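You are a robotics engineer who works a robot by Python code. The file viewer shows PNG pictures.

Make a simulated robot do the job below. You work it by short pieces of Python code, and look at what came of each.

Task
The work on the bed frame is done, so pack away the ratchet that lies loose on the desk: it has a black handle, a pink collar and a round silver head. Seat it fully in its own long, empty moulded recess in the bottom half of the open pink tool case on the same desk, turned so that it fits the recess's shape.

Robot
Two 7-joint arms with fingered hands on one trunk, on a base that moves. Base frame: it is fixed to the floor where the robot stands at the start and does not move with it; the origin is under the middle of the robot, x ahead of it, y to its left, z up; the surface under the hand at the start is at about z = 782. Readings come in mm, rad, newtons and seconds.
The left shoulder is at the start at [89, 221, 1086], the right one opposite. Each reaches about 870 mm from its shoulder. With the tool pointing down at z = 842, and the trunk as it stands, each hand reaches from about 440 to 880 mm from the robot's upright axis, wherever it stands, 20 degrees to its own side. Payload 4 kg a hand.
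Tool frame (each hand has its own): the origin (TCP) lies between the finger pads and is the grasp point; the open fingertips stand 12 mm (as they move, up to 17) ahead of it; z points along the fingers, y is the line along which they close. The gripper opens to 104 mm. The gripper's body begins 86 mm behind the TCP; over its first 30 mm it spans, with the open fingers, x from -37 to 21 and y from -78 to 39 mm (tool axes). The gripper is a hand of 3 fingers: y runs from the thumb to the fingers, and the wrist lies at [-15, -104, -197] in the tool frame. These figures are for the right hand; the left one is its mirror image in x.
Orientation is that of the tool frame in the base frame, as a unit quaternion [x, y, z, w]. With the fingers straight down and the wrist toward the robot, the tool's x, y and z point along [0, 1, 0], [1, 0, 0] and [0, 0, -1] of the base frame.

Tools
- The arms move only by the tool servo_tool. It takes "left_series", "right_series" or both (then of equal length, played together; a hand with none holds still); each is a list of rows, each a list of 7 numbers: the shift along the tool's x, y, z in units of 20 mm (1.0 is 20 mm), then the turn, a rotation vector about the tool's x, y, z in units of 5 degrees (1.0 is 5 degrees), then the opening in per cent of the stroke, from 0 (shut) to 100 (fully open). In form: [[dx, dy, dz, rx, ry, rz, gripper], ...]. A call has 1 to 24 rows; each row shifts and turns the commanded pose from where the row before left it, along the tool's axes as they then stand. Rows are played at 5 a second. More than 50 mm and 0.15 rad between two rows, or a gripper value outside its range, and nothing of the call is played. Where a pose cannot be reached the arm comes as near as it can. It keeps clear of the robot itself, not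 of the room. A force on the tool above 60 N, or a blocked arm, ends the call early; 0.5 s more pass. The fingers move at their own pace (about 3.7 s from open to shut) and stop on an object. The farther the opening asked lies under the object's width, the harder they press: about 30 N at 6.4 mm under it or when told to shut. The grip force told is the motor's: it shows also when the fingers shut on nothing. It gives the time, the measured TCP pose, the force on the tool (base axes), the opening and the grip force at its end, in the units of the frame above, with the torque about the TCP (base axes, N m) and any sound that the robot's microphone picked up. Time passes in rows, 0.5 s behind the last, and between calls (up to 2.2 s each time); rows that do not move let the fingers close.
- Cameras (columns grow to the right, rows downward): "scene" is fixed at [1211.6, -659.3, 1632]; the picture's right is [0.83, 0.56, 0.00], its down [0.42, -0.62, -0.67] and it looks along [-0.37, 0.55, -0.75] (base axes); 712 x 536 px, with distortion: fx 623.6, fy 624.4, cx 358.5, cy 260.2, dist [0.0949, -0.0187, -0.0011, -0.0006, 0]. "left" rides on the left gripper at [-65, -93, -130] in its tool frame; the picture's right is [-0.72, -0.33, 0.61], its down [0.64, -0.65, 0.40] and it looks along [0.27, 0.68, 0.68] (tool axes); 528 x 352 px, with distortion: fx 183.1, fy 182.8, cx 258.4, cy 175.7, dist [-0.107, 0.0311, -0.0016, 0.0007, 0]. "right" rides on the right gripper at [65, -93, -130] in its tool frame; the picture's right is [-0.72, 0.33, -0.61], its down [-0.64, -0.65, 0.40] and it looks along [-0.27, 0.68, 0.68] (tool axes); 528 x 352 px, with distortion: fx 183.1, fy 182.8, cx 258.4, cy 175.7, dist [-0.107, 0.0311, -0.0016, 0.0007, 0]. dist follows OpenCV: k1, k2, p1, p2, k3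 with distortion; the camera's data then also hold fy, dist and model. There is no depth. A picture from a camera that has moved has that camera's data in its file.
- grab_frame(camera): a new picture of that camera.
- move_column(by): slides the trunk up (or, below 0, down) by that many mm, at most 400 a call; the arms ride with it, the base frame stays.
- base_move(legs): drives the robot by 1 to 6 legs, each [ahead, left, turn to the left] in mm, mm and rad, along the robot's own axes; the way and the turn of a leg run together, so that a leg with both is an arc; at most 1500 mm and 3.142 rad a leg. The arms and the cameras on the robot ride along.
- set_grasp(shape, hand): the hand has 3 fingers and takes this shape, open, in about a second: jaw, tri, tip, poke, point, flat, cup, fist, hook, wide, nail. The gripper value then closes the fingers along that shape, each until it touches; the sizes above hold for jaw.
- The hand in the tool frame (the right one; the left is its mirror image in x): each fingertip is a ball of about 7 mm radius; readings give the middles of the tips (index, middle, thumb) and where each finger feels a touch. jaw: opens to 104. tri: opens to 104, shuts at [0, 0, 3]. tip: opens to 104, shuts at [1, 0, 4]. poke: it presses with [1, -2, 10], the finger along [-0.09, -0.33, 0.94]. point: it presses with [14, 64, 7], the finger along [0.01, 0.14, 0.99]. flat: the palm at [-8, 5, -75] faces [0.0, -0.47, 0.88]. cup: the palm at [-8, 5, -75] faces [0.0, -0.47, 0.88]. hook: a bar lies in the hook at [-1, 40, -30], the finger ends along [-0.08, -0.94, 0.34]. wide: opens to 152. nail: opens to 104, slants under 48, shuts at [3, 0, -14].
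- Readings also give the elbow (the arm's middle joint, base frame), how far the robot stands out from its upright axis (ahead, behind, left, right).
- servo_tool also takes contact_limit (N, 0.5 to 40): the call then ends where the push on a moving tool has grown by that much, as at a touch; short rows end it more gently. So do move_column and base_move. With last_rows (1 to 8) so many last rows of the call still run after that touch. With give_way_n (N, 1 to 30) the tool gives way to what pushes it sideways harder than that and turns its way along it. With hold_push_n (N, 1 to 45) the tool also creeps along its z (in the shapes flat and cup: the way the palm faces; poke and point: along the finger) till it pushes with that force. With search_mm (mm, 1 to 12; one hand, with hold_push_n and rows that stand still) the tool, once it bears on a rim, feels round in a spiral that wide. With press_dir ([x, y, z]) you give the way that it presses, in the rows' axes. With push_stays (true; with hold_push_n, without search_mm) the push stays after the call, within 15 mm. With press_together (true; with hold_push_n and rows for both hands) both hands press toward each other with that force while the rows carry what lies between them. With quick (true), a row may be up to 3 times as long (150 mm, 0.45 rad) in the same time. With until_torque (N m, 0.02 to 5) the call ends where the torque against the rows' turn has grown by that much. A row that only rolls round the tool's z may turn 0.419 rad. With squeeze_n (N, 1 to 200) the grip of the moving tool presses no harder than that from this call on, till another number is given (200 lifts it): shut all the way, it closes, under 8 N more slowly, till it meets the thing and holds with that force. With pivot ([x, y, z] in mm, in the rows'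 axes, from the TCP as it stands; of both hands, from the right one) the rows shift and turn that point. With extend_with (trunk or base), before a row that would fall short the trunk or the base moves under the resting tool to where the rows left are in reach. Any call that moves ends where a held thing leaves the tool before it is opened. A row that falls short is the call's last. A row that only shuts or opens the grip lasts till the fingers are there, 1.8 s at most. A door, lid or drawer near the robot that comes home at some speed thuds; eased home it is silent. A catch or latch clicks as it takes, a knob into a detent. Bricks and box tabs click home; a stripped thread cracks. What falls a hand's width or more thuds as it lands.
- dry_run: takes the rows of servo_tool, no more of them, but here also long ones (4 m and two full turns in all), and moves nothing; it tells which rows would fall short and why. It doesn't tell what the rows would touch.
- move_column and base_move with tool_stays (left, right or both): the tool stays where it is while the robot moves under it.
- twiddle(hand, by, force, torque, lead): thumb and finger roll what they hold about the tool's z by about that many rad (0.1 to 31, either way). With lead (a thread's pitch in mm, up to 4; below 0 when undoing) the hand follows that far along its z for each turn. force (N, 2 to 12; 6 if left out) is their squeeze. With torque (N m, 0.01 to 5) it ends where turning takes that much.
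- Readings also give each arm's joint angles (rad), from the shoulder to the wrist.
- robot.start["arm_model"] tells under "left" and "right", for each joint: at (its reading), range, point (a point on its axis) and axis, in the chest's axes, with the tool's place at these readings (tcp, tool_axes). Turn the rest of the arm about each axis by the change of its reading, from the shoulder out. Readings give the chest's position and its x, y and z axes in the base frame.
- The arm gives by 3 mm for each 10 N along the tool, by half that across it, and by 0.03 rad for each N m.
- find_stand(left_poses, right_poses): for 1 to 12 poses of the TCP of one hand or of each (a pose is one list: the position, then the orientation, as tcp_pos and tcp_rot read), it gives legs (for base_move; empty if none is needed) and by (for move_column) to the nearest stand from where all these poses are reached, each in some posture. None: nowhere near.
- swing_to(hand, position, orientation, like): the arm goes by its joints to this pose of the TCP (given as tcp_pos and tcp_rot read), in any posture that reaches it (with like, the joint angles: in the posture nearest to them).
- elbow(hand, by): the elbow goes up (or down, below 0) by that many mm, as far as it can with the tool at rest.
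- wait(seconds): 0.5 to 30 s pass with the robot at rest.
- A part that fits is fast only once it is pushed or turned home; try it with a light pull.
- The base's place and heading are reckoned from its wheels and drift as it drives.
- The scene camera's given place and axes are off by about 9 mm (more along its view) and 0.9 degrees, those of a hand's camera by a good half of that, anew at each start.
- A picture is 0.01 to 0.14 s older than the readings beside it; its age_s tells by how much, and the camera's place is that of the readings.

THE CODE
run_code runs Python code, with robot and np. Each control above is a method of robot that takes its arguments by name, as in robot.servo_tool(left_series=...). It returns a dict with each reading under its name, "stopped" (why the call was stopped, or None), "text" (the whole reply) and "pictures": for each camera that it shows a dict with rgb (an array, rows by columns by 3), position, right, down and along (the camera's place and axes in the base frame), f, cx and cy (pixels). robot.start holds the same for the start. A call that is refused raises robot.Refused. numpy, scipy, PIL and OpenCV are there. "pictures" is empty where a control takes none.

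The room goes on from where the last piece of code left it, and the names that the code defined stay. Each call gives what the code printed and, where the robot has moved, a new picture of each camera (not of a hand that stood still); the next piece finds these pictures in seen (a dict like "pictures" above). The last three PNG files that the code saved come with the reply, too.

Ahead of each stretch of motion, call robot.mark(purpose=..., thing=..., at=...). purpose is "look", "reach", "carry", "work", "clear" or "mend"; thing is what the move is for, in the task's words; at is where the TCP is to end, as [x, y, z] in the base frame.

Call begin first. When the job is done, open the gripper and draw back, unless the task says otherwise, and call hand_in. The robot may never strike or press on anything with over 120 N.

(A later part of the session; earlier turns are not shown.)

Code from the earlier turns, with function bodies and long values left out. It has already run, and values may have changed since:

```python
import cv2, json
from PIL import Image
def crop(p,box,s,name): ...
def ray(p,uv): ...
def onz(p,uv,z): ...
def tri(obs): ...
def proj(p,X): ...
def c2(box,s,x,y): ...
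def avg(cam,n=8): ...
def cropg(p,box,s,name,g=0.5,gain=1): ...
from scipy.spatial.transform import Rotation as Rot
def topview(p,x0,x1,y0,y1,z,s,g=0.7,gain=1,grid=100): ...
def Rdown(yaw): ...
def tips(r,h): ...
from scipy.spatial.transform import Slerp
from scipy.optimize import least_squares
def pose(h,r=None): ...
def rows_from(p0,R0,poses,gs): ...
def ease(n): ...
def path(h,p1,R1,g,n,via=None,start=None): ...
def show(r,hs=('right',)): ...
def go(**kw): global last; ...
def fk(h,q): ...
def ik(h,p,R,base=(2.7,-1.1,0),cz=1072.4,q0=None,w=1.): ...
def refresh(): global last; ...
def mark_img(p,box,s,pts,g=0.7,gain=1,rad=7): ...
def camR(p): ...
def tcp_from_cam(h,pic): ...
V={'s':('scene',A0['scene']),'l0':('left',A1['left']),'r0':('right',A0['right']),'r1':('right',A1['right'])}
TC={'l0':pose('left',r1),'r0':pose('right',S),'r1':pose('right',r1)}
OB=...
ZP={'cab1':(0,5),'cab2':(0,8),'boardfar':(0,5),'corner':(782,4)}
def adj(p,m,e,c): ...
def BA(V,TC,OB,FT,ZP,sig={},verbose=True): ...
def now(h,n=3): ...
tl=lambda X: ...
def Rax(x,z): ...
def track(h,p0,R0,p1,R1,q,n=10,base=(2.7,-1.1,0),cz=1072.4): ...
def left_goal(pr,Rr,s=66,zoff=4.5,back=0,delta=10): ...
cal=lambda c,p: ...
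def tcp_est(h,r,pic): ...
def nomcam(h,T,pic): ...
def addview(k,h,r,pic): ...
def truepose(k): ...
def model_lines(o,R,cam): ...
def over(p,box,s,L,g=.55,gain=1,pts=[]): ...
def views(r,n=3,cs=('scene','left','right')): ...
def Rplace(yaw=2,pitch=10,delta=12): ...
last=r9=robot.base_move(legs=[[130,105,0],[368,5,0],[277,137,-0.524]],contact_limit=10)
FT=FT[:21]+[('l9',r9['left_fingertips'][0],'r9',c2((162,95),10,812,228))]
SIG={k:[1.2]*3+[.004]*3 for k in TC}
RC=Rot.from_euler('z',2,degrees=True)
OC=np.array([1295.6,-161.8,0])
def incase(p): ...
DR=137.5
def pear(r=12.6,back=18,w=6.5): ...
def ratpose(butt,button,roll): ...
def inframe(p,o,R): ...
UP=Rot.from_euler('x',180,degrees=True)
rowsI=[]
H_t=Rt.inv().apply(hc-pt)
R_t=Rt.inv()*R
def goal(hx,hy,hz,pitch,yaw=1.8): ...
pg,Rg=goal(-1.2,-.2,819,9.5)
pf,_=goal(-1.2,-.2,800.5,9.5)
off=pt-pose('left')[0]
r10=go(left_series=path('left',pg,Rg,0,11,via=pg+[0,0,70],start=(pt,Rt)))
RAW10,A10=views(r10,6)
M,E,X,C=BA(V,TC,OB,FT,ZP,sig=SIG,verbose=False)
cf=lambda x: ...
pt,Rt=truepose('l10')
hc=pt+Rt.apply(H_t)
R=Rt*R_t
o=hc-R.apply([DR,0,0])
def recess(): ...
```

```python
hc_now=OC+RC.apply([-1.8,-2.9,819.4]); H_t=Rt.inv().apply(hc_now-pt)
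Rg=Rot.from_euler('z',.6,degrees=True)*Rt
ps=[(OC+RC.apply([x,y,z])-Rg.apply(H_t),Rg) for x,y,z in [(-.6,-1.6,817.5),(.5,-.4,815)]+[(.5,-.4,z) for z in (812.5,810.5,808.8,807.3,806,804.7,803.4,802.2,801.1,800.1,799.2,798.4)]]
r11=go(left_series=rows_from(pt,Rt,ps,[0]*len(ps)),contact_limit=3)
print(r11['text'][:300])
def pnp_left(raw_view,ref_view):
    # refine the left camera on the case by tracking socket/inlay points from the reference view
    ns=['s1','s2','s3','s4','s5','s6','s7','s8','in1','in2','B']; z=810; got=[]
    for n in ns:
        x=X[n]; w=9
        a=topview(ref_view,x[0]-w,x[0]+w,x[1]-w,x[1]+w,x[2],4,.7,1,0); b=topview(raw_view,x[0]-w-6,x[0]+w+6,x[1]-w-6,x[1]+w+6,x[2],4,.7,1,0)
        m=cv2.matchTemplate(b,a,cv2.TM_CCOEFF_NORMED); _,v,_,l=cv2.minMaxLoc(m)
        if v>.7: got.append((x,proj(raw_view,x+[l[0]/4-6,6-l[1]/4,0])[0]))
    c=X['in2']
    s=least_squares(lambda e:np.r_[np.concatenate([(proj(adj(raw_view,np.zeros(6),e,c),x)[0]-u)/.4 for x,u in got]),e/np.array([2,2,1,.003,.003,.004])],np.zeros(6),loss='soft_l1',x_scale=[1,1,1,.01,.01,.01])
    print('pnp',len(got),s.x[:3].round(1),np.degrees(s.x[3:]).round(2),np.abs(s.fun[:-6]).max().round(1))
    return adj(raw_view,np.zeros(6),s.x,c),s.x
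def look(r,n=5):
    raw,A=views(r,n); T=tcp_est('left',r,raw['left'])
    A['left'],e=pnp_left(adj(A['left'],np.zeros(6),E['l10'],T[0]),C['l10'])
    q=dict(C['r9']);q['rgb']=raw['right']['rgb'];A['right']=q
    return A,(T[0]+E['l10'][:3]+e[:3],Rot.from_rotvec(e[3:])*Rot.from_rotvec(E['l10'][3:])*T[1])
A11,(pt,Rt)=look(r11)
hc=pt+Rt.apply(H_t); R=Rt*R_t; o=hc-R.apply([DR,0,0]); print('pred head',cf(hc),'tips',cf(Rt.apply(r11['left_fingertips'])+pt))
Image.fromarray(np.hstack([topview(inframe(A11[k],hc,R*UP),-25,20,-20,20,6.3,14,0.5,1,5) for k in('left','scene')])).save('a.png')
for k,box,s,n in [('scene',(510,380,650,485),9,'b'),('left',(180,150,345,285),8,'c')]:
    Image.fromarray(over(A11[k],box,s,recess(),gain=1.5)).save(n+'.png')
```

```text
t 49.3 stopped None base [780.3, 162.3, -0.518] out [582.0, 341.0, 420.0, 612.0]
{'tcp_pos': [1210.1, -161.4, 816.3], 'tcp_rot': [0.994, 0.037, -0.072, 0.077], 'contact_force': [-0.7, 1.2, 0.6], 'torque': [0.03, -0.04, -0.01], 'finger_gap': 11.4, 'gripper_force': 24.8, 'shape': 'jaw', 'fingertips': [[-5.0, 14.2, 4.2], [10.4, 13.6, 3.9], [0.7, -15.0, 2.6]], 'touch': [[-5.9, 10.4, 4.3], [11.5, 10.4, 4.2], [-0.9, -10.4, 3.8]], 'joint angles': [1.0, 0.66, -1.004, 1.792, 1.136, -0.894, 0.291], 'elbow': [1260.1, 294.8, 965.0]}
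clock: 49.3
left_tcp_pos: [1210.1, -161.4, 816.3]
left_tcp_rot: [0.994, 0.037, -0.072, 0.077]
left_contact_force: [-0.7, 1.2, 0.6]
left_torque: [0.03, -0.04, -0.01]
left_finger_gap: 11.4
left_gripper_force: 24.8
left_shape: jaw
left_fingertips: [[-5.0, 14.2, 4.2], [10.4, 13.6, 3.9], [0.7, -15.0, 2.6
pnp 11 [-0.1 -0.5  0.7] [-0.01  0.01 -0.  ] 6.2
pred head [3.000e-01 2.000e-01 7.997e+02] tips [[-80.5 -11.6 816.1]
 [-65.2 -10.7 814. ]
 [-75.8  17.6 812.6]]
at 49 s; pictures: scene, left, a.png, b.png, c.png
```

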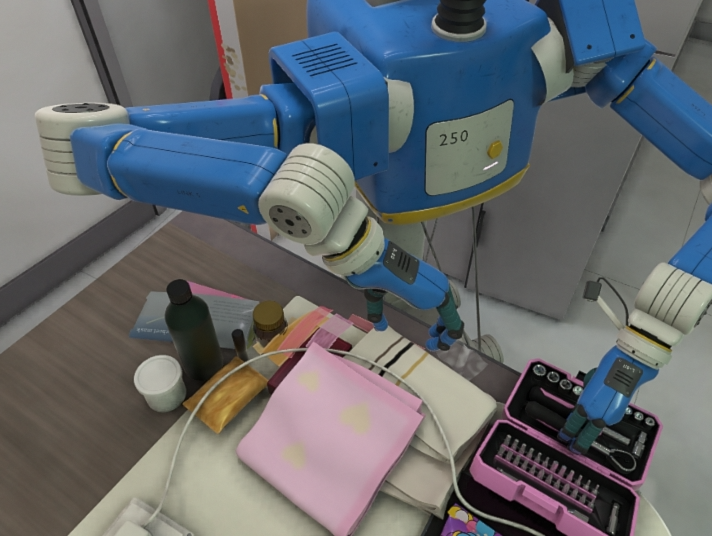

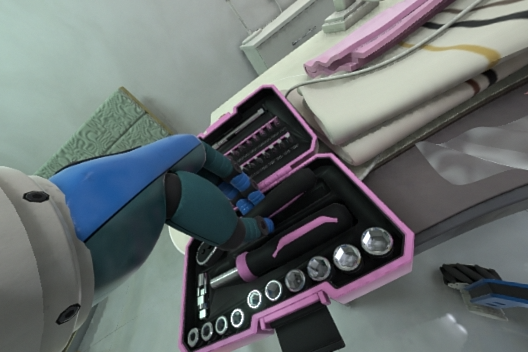

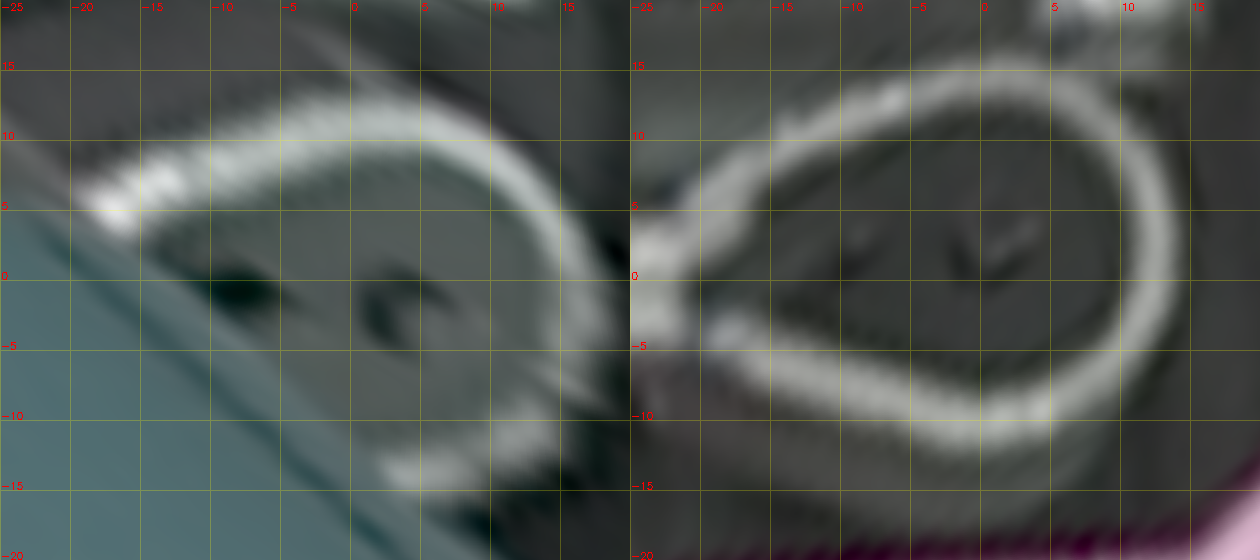

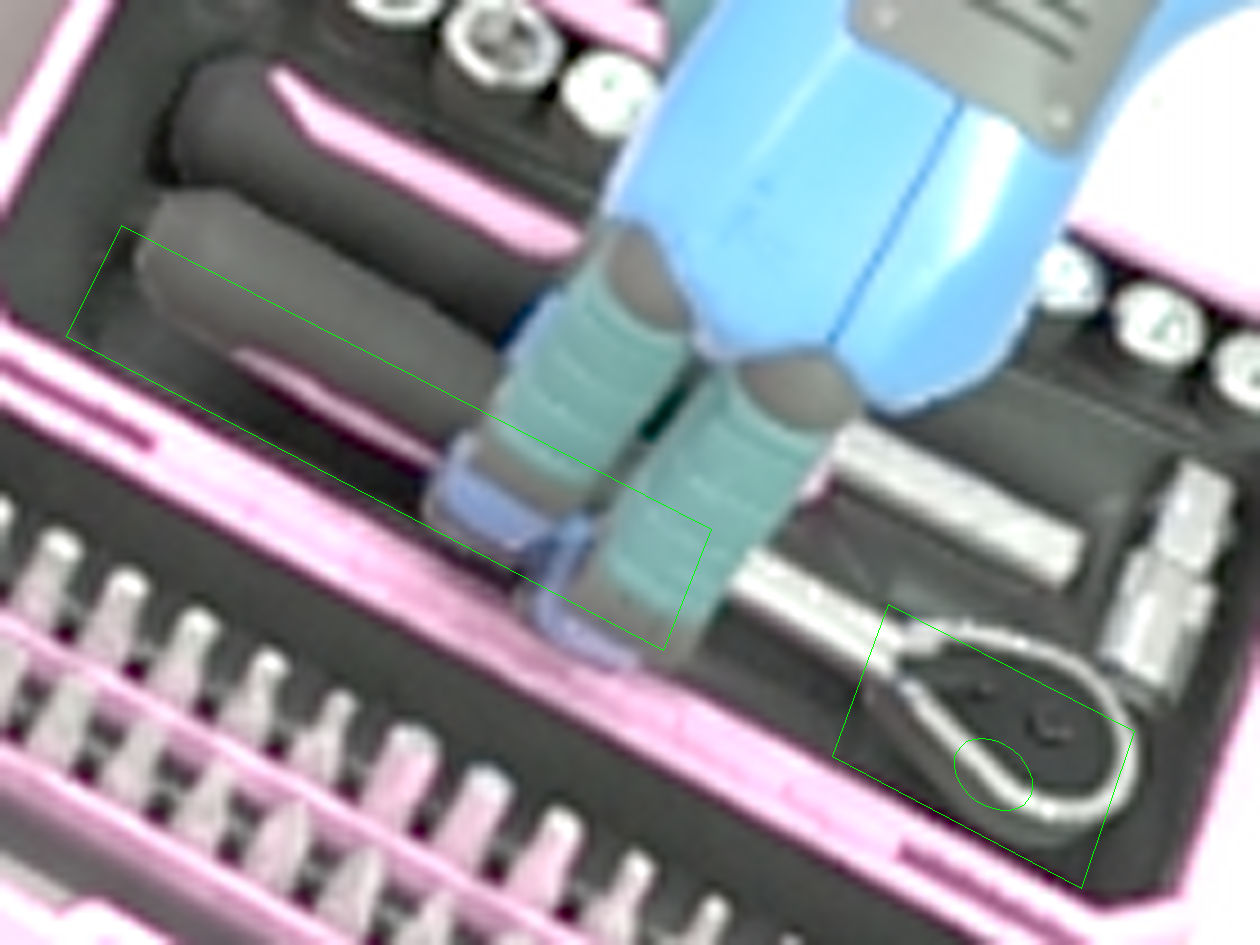

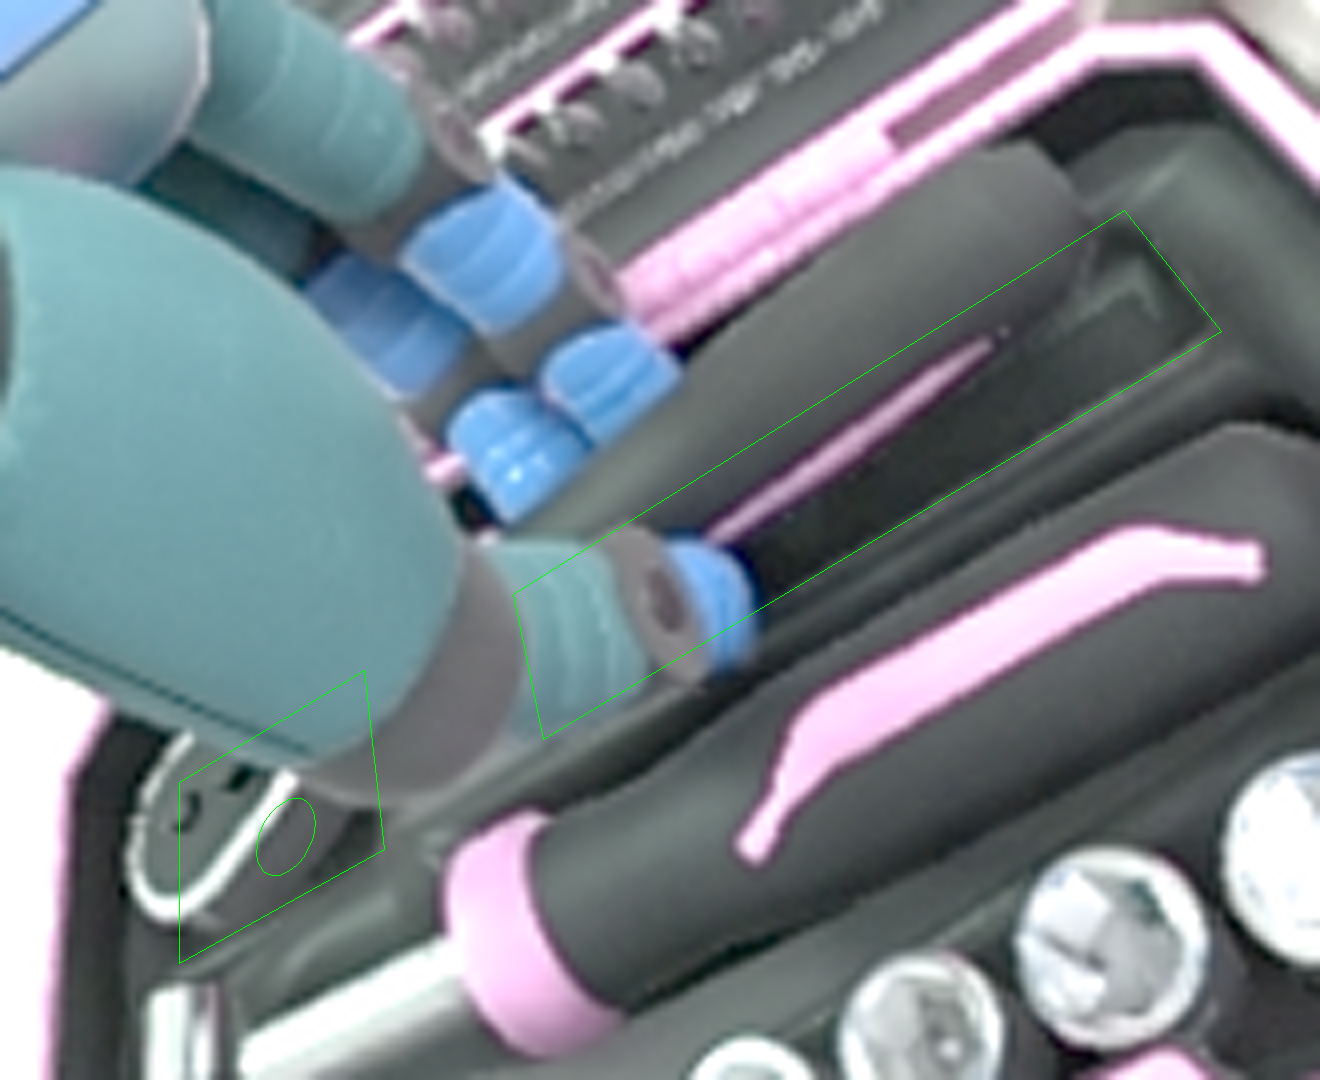

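```python
p,R=pose('left')
rows=rows_from(p,R,[(p+[-.5,-.2,-1],R),(p+[-1,-.4,-2],R),(p+[-1,-.4,-2],R)],[0,0,0])+[[0,0,0,0,0,0,22]]*3
r12=go(left_series=rows)
print([l for l in r12['text'].split('\n') if not l.startswith(('left','right'))])
A12,(pt,Rt)=look(r12)
Image.fromarray(np.vstack([topview(incase(A12[k]),-155,25,-25,25,805.5,7,.6,1.6,10) for k in('left','scene','right')])).save('a.png')
for k,box,s,n in [('scene',(510,380,650,485),9,'b'),('left',(180,150,345,285),8,'c')]:
    Image.fromarray(over(A12[k],box,s,recess(),gain=1.5)).save(n+'.png')
```

```text
t 51.6 stopped None base [780.3, 162.3, -0.518] out [583.0, 341.0, 421.0, 611.0]
{'tcp_pos': [1209.4, -160.8, 817.3], 'tcp_rot': [0.994, 0.037, -0.072, 0.078], 'contact_force': [0.1, 3.6, 3.3], 'mean force': [-0.01, 2.33, 2.36], 'torque': [-0.02, -0.02, 0.04], 'finger_gap': 24.1, 'gripper_force': 0.0, 'shape': 'jaw', 'fingertips': [[-4.4, 17.0, 4.6], [11.0, 17.4, 3.8], [-1.4, -19.1, 2.3]], 'touch': [None, [10.8, 25.8, 5.7], [-3.9, -26.8, 5.4]], 'joint angles': [0.998, 0.66, -1.004, 1.794, 1.131, -0.892, 0.297], 'elbow': [1260.1, 294.8, 965.0]}
['clock: 51.6', 'trunk travel left (down, up): [-490.0, 450.0]', 'robot x, y, heading: [780.3, 162.3, -0.518]', 'stands out: [583.0, 341.0, 421.0, 611.0]', 'chest position: [779.6, 161.8, 1074.3]', 'chest axes: [[0.8713, -0.4907, -0.0014], [0.4907, 0.8713, 0.0004], [0.0011, -0.001, 1.0]]']
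pnp 11 [0.  1.8 0.3] [-0.06  0.05  0.55] 8.9
at 52 s; pictures: scene, left, a.png, b.png, c.png
```

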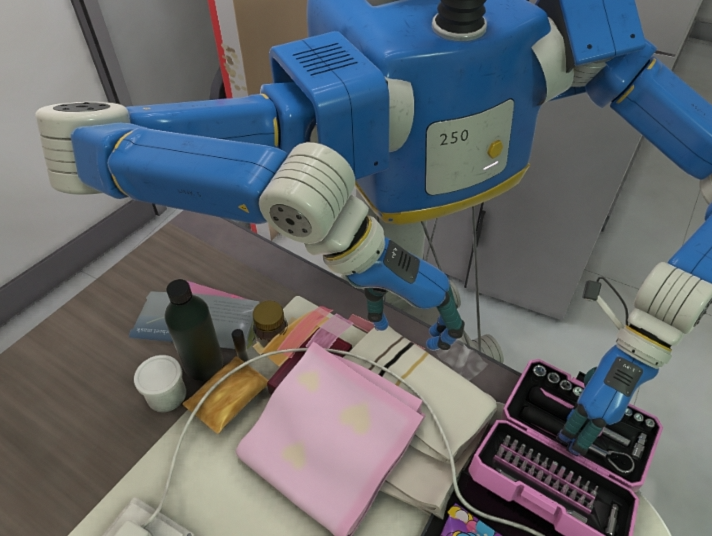

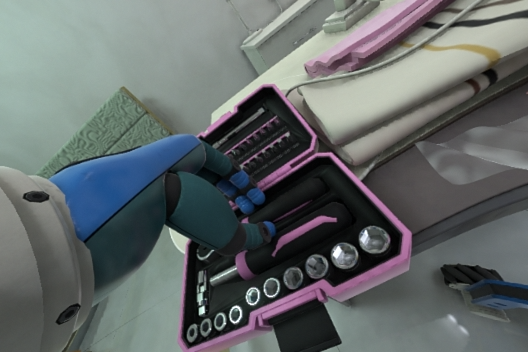

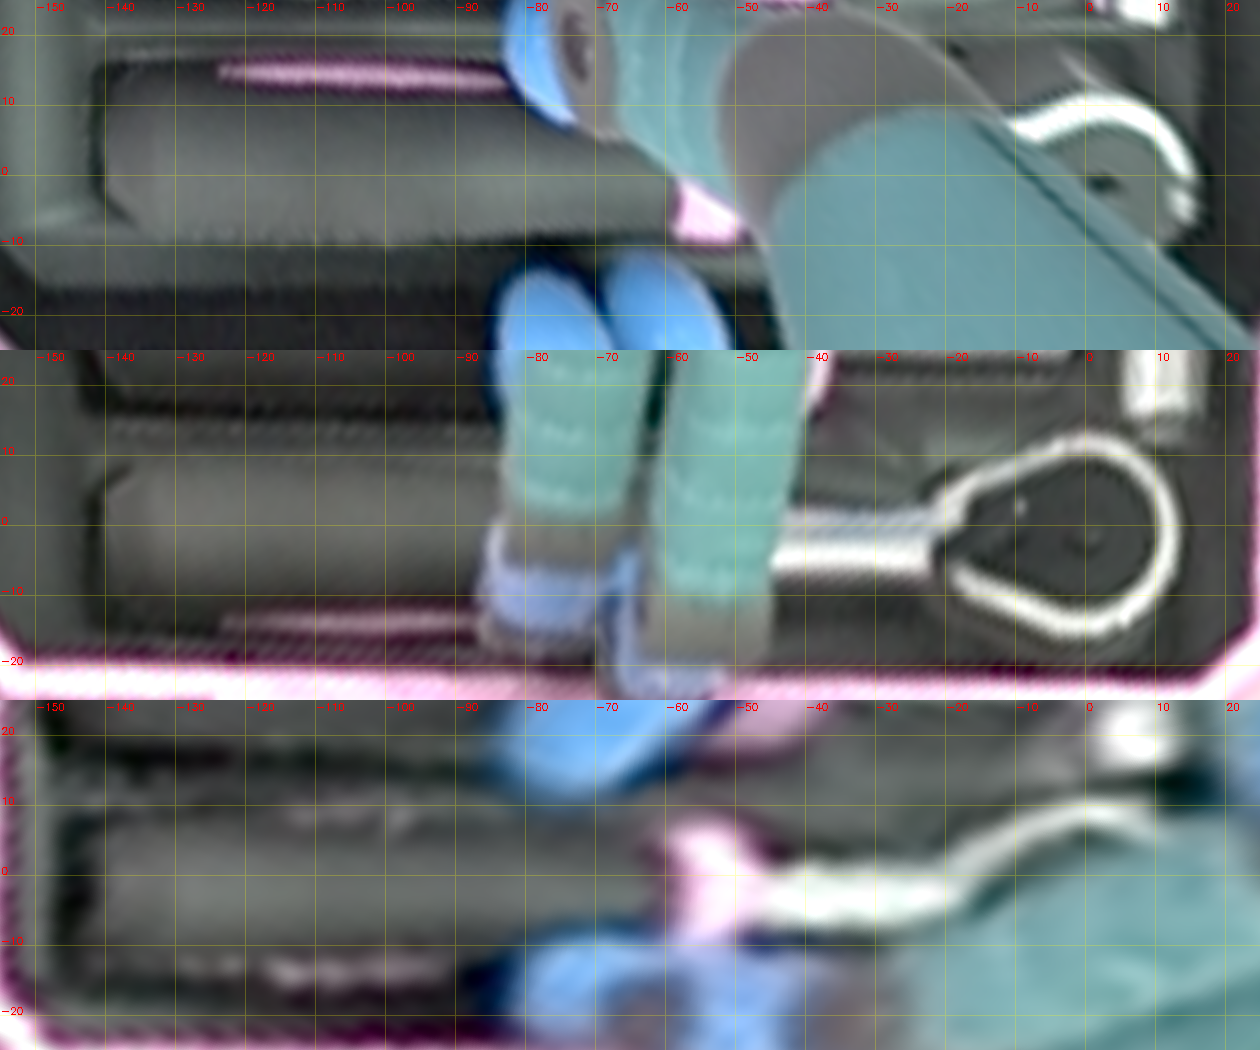

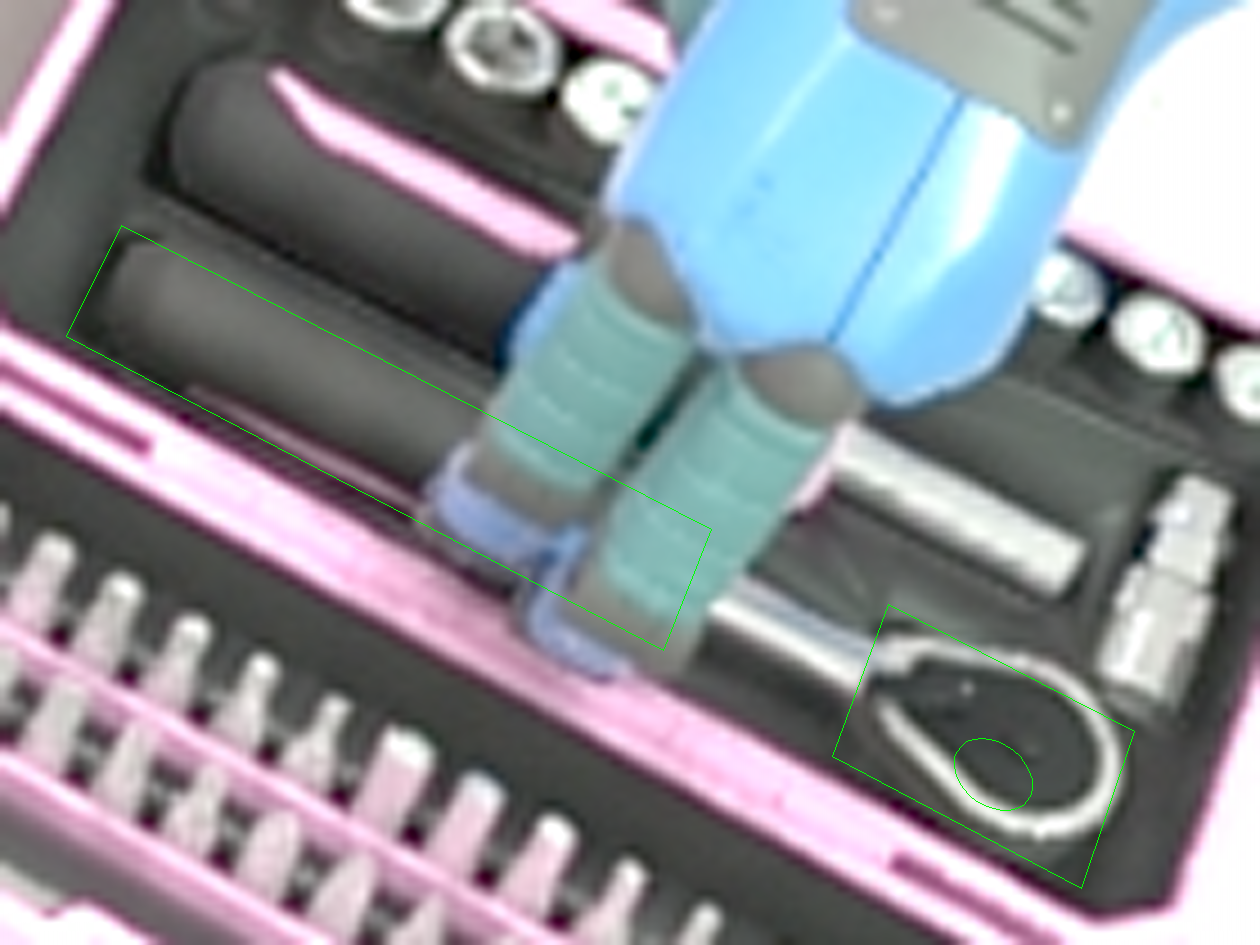

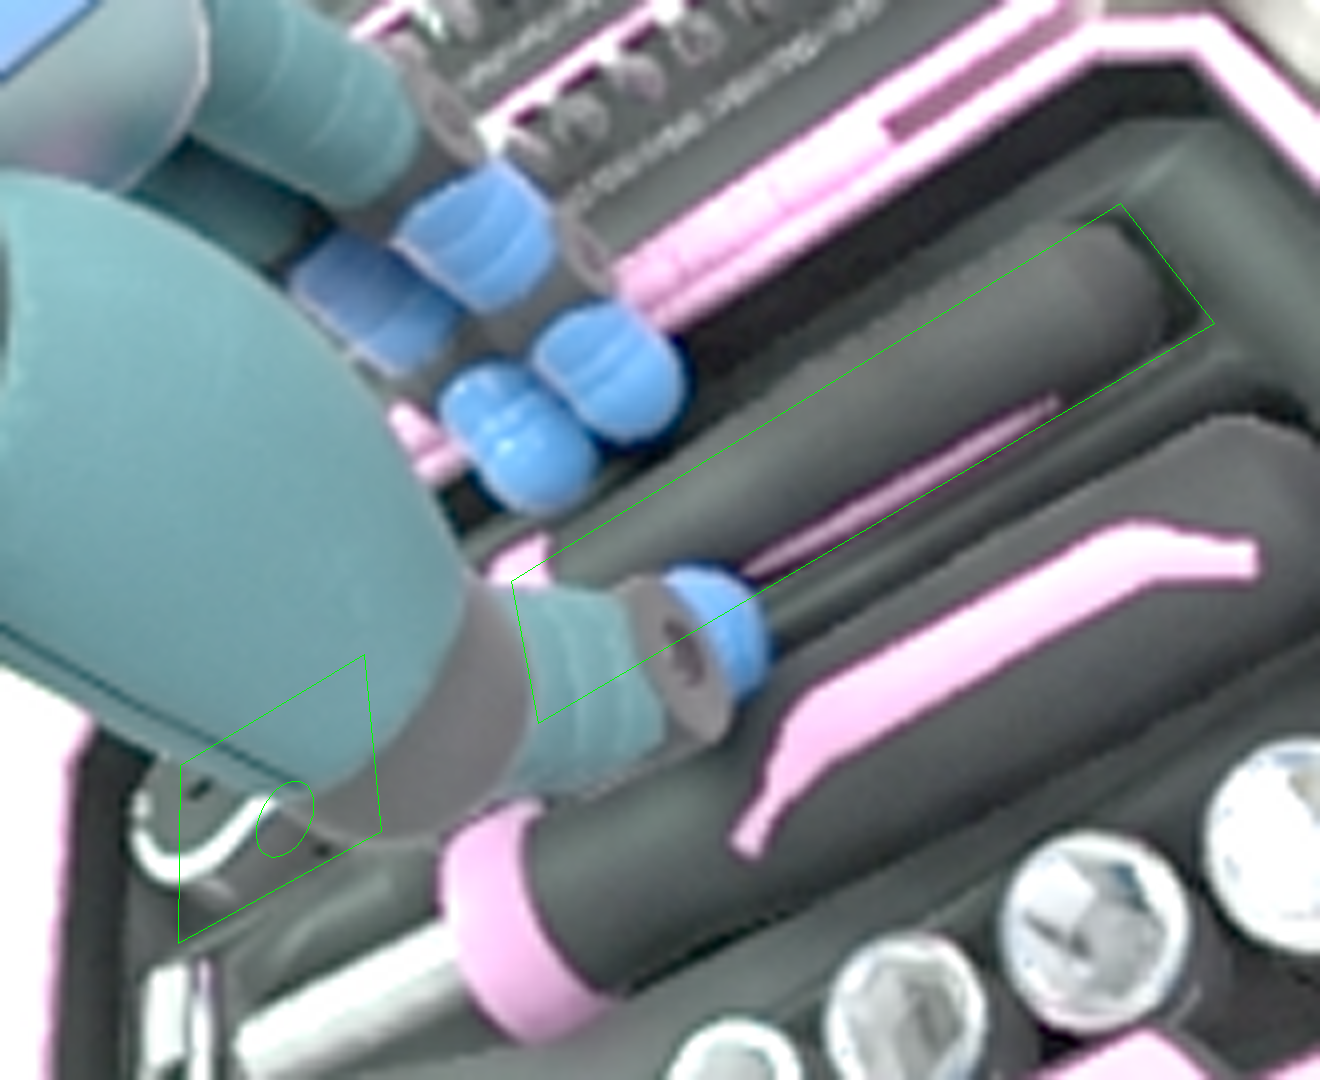

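```python
p,R=pose('left'); Rp=Rplace(4,2,3)
robot.mark(purpose='work',thing='ratchet (press it home in its recess)',at=[1223,-163,816])
sl=Slerp([0,1],Rot.concatenate([R,Rp]))
ps=[(p+d,sl(t)) for d,t in [([1,0,4],.1),([5,-1,8],.4),([10,-2,9],.75),([13,-2.7,8],1),([14,-2.7,6],1),([14,-2.7,4],1),([14,-2.7,2.5],1),([14,-2.7,1.2],1),([14,-2.7,0],1),([14,-2.7,-1],1),([14,-2.7,-2],1),([14,-2.7,-3],1),([14,-2.7,-4],1)]]
r13=go(left_series=rows_from(p,R,ps,[4]*len(ps)),contact_limit=5)
print([l for l in r13['text'].split('\n') if not l.startswith(('left','right'))])
```

```text
t 53.9 stopped stopped in row 8 (left hand): the force on the tool changed by as much as was asked; the commanded pose now lies on the row's line, as far along as the tool got base [780.3, 162.3, -0.518] out [591.0, 341.0, 400.0, 612.0]
{'tcp_pos': [1222.2, -165.6, 821.0], 'tcp_rot': [0.999, 0.032, -0.015, 0.025], 'contact_force': [-0.1, -0.7, 1.2], 'torque': [-0.02, -0.02, 0.03], 'finger_gap': 3.5, 'gripper_force': 0.0, 'shape': 'jaw', 'fingertips': [[-6.1, 8.6, 3.6], [10.0, 9.7, 4.4], [-0.4, -11.1, 3.0]], 'touch': [None, None, [-0.8, -8.6, 10.8]], 'joint angles': [1.096, 0.625, -1.044, 1.751, 1.098, -1.012, 0.302], 'elbow': [1266.1, 272.9, 980.4]}
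['clock: 53.9', 'trunk travel left (down, up): [-490.0, 450.0]', 'robot x, y, heading: [780.3, 162.3, -0.518]', 'stands out: [591.0, 341.0, 400.0, 612.0]', 'chest position: [779.4, 160.3, 1073.4]', 'chest axes: [[0.8713, -0.4908, -0.002], [0.4908, 0.8713, 0.0014], [0.0011, -0.0022, 1.0]]', "stopped in row 8 (left hand): the force on the tool changed by as much as was asked; the commanded pose now lies on the row's line, as far along as the tool got"]
at 54 s; pictures: scene, left
```

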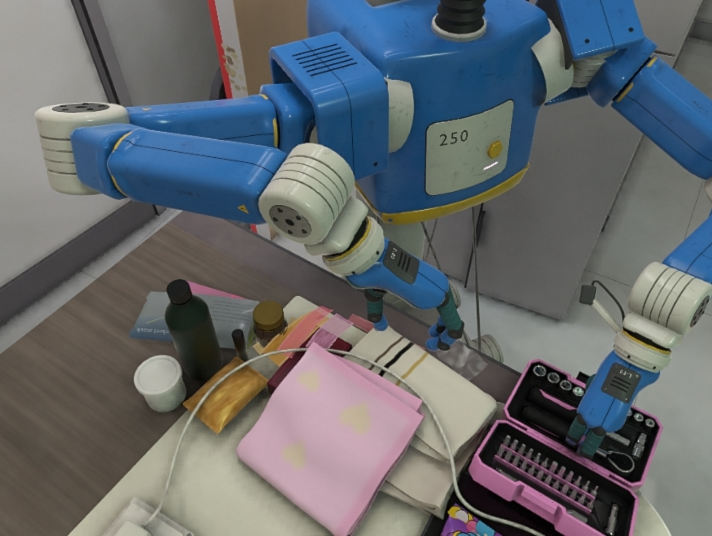

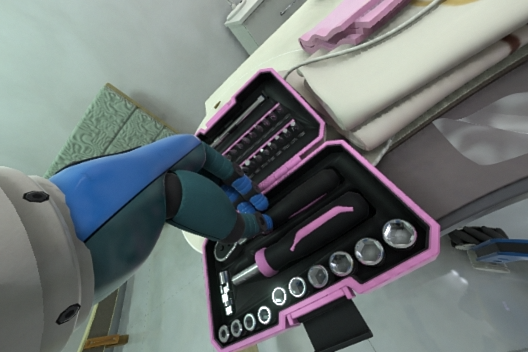

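```python
r14=go(left_series=[[0,0,0,0,0,0,4]]*6,hold_push_n=6)
print([l for l in r14['text'].split('\n') if not l.startswith(('left','right'))])
RAW14,A14=views(r14,6)
cropg(A14['left'],(190,130,450,352),5,'a.png',0.55,1.2)
cropg(A14['right'],(162,95,282,205),10,'b.png',0.55,1.2)
cropg(A14['scene'],(495,320,670,500),7,'c.png',0.55,1.2)
```

```text
t 55.9 stopped None base [780.3, 162.3, -0.518] out [591.0, 341.0, 400.0, 611.0]
{'tcp_pos': [1222.4, -164.7, 820.1], 'tcp_rot': [0.999, 0.033, -0.014, 0.026], 'contact_force': [-0.1, 1.0, 6.7], 'mean force': [0.44, 0.22, 4.25], 'torque': [0.02, -0.04, -0.06], 'finger_gap': 4.1, 'gripper_force': 3.3, 'shape': 'jaw', 'fingertips': [[-5.9, 4.7, 3.2], [11.6, 9.0, 4.9], [0.2, -9.1, 1.5]], 'touch': [[-6.1, 2.1, 8.1], [9.7, 5.8, 11.4], [1.0, -6.3, 8.0]], 'joint angles': [1.091, 0.623, -1.047, 1.749, 1.091, -1.005, 0.3], 'elbow': [1264.3, 271.6, 984.2]}
['clock: 55.9', 'trunk travel left (down, up): [-490.0, 450.0]', 'robot x, y, heading: [780.3, 162.3, -0.518]', 'stands out: [591.0, 341.0, 400.0, 611.0]', 'chest position: [779.7, 162.0, 1073.7]', 'chest axes: [[0.8713, -0.4907, -0.0013], [0.4907, 0.8713, 0.0011], [0.0006, -0.0016, 1.0]]']
at 56 s; pictures: scene, a.png, b.png, c.png
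```

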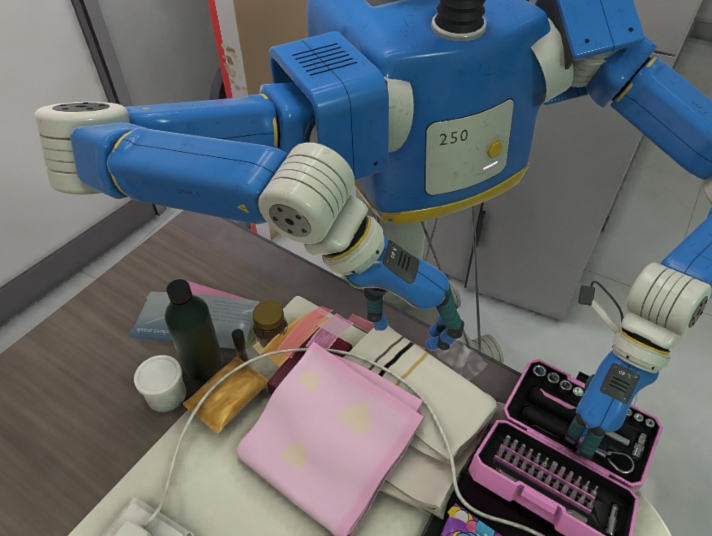

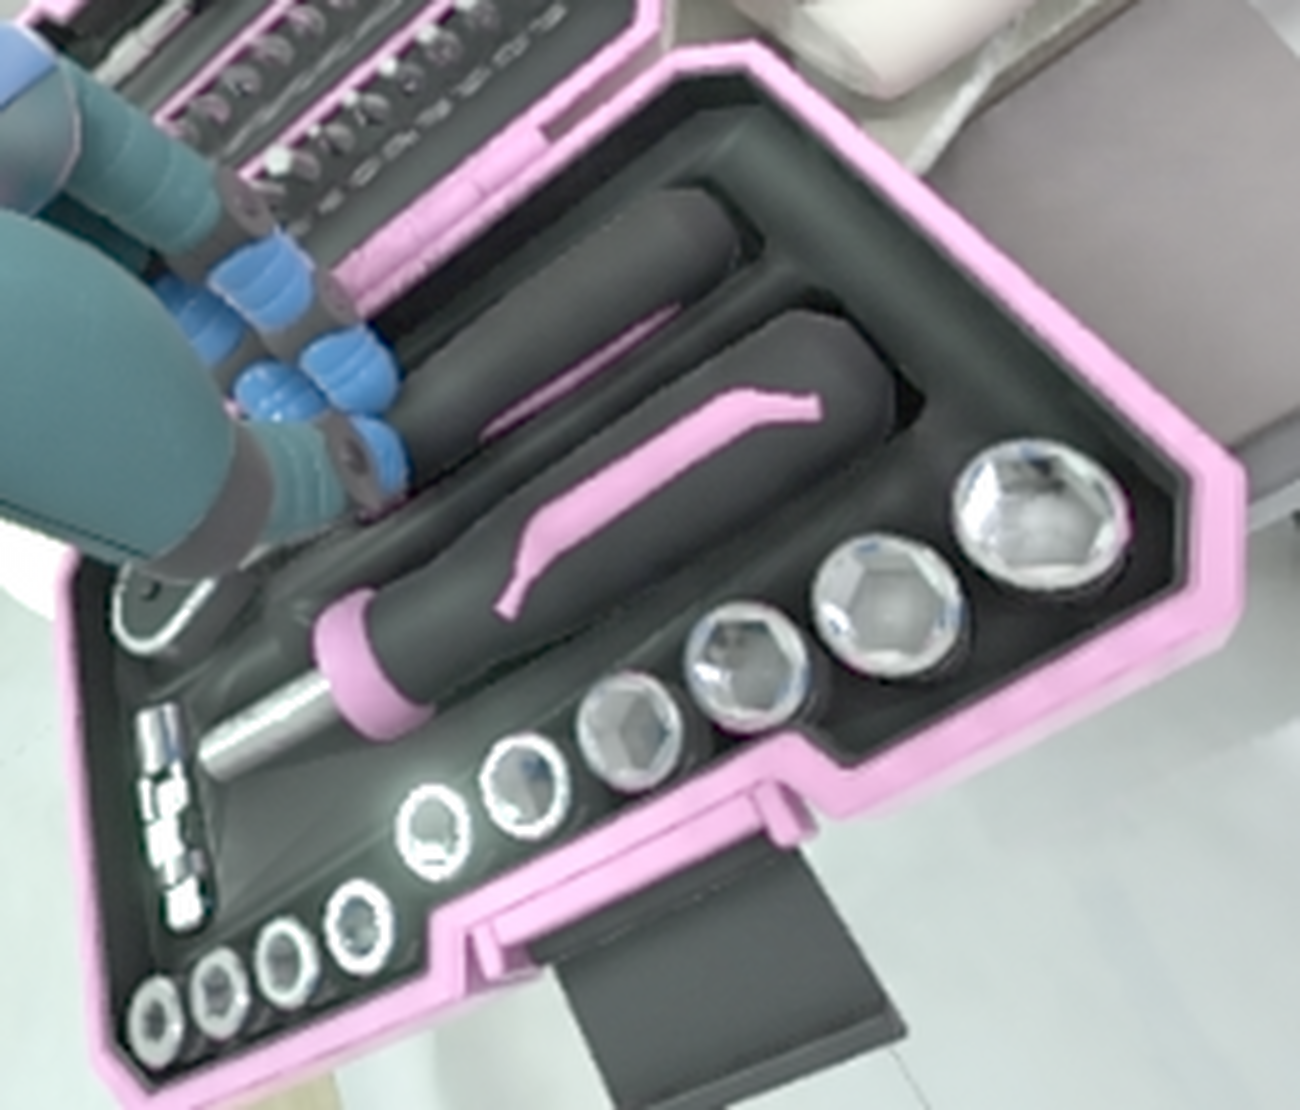

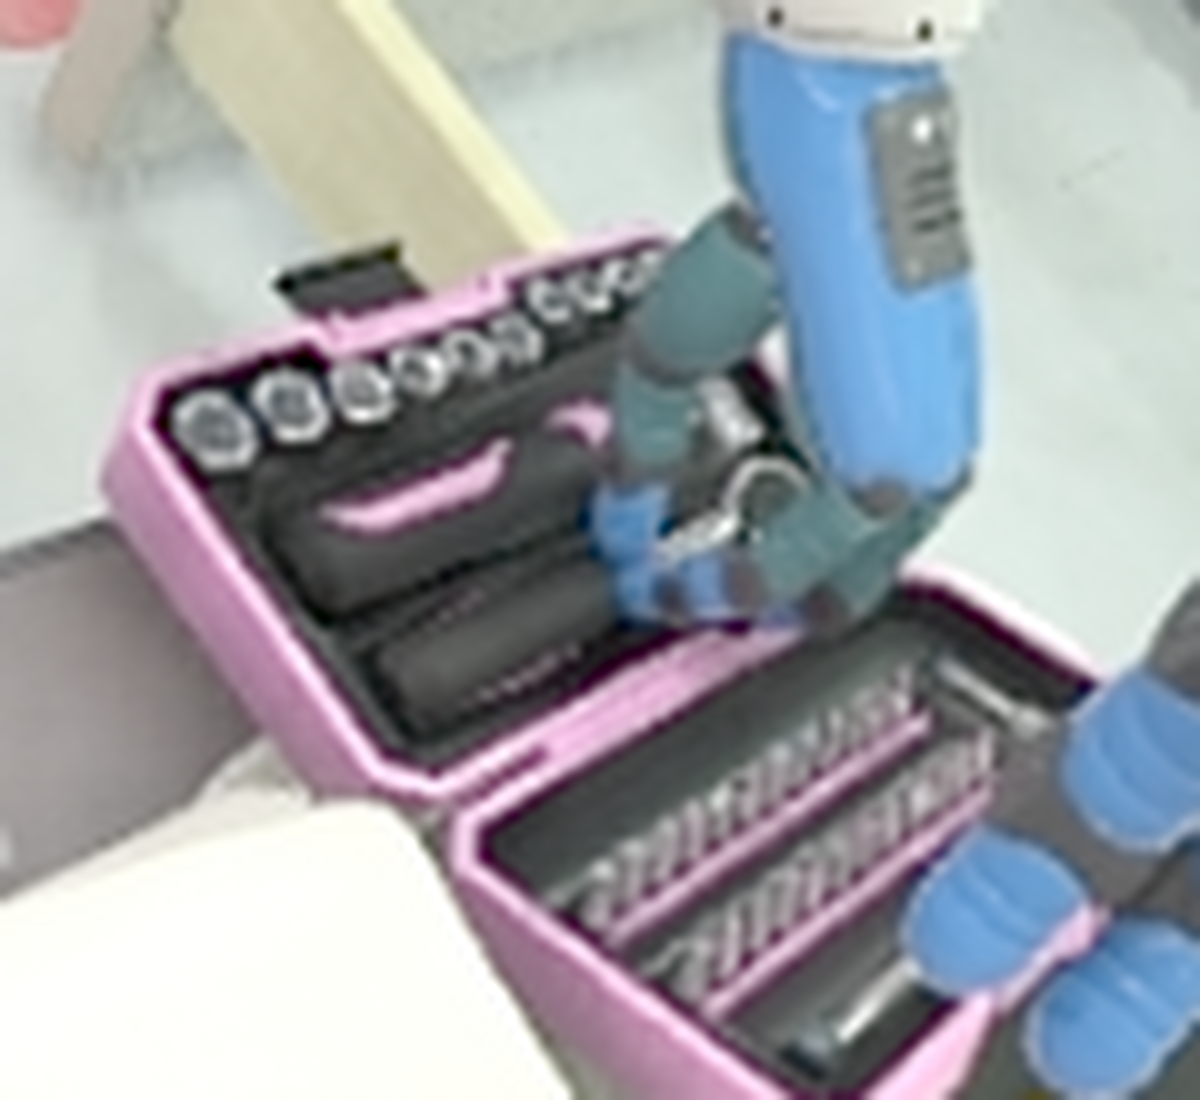

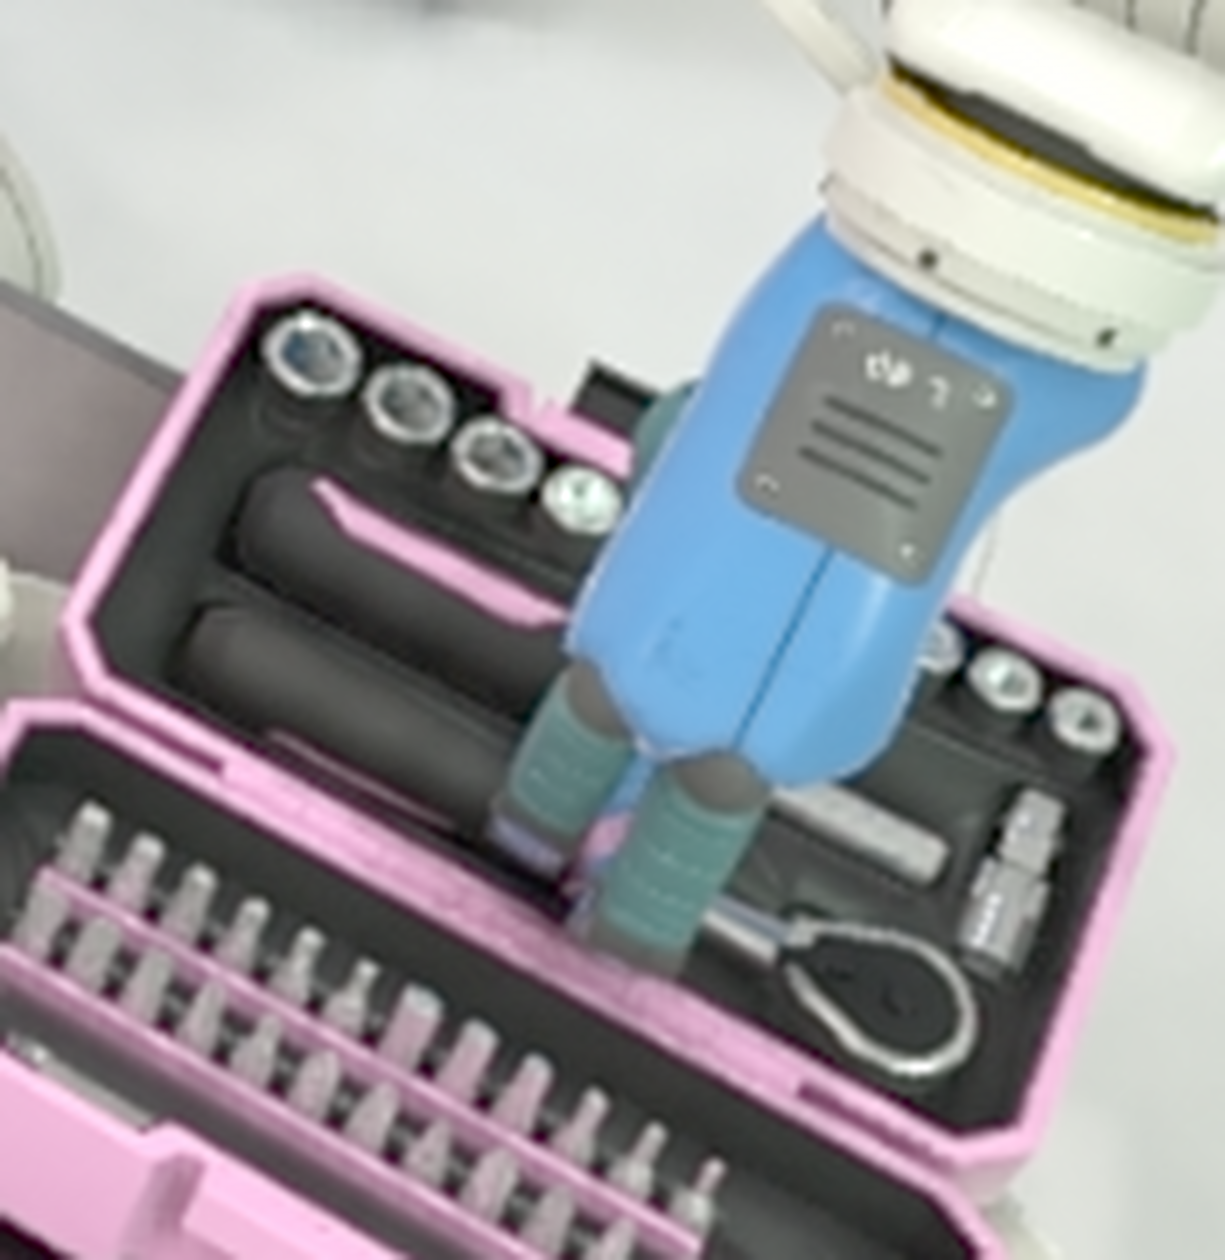

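```python
def reg(view,pts,box,s,sg):
    c=X['in2']; got=[(X[n],np.array(c2(box,s,*uv))) for n,uv in pts.items()]
    r=least_squares(lambda e:np.r_[np.concatenate([(proj(adj(view,np.zeros(6),e,c),x)[0]-u)/.4 for x,u in got]),e/np.array(sg)],np.zeros(6),loss='soft_l1',x_scale=[1,1,1,.01,.01,.01])
    print(r.x[:3].round(1),np.degrees(r.x[3:]).round(2),(np.abs(r.fun[:-6]).max()*.4).round(2)); return adj(view,np.zeros(6),r.x,c)
T=tcp_est('left',r14,RAW14['left'])
Lv=reg(adj(A14['left'],np.zeros(6),E['l10'],T[0]),{'s1':(1041,515),'s2':(888,605),'s3':(748,667),'s4':(630,731),'s5':(525,785),'s6':(433,832),'s7':(359,926),'s8':(286,962),'s9':(219,993),'s10':(157,1022),'A':(678,72),'B':(748,68),'C':(1193,480),'D':(1190,588),'E':(152,1095),'F':(110,1050),'hs1':(543,128)},(190,130),5,[3,3,2,.006,.006,.02])
Sv=reg(A14['scene'],{'s1':(313,354),'s2':(409,403),'s3':(496,456),'s4':(582,499),'s9':(1004,681),'s10':(1083,719),'A':(110,682),'B':(93,627),'C':(257,307),'D':(305,293),'E':(1111,692),'F':(1145,750),'G':(1017,1124),'H':(958,1137),'hs1':(223,768),'hs2':(800,1086)},(495,320),7,[3,3,.3,.001,.001,.02])
bt,e1=tri([(Lv,c2((190,130),5,146,585)),(Sv,c2((495,320),7,902,996))]); bu,e2=tri([(Lv,c2((190,130),5,726,214)),(Sv,c2((495,320),7,194,636))])
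print('button',cf(bt),e1,'butt',cf(bu),e2)
Image.fromarray(np.vstack([np.hstack([topview(incase(v),-25,20,-20,20,z,9,.55,1.4,5) for z in(805,807,809)]) for v in(Lv,Sv)])).save('a.png')
Image.fromarray(np.vstack([topview(incase(v),-155,25,-25,50,799,7,.7,2.6,10) for v in(Lv,Sv)])).save('b.png')
```

```text
[-0.4  1.3 -0.7] [-0.12 -0.12  0.49] 1.5
[-0.3  1.4  0.1] [ 0.01 -0.01  0.41] 0.49
button [-3.000e-01 -1.200e+00  8.094e+02] [0.0, 0.0] butt [-140.     1.8  800.2] [0.2, 0.2]
at 56 s; pictures: a.png, b.png
```

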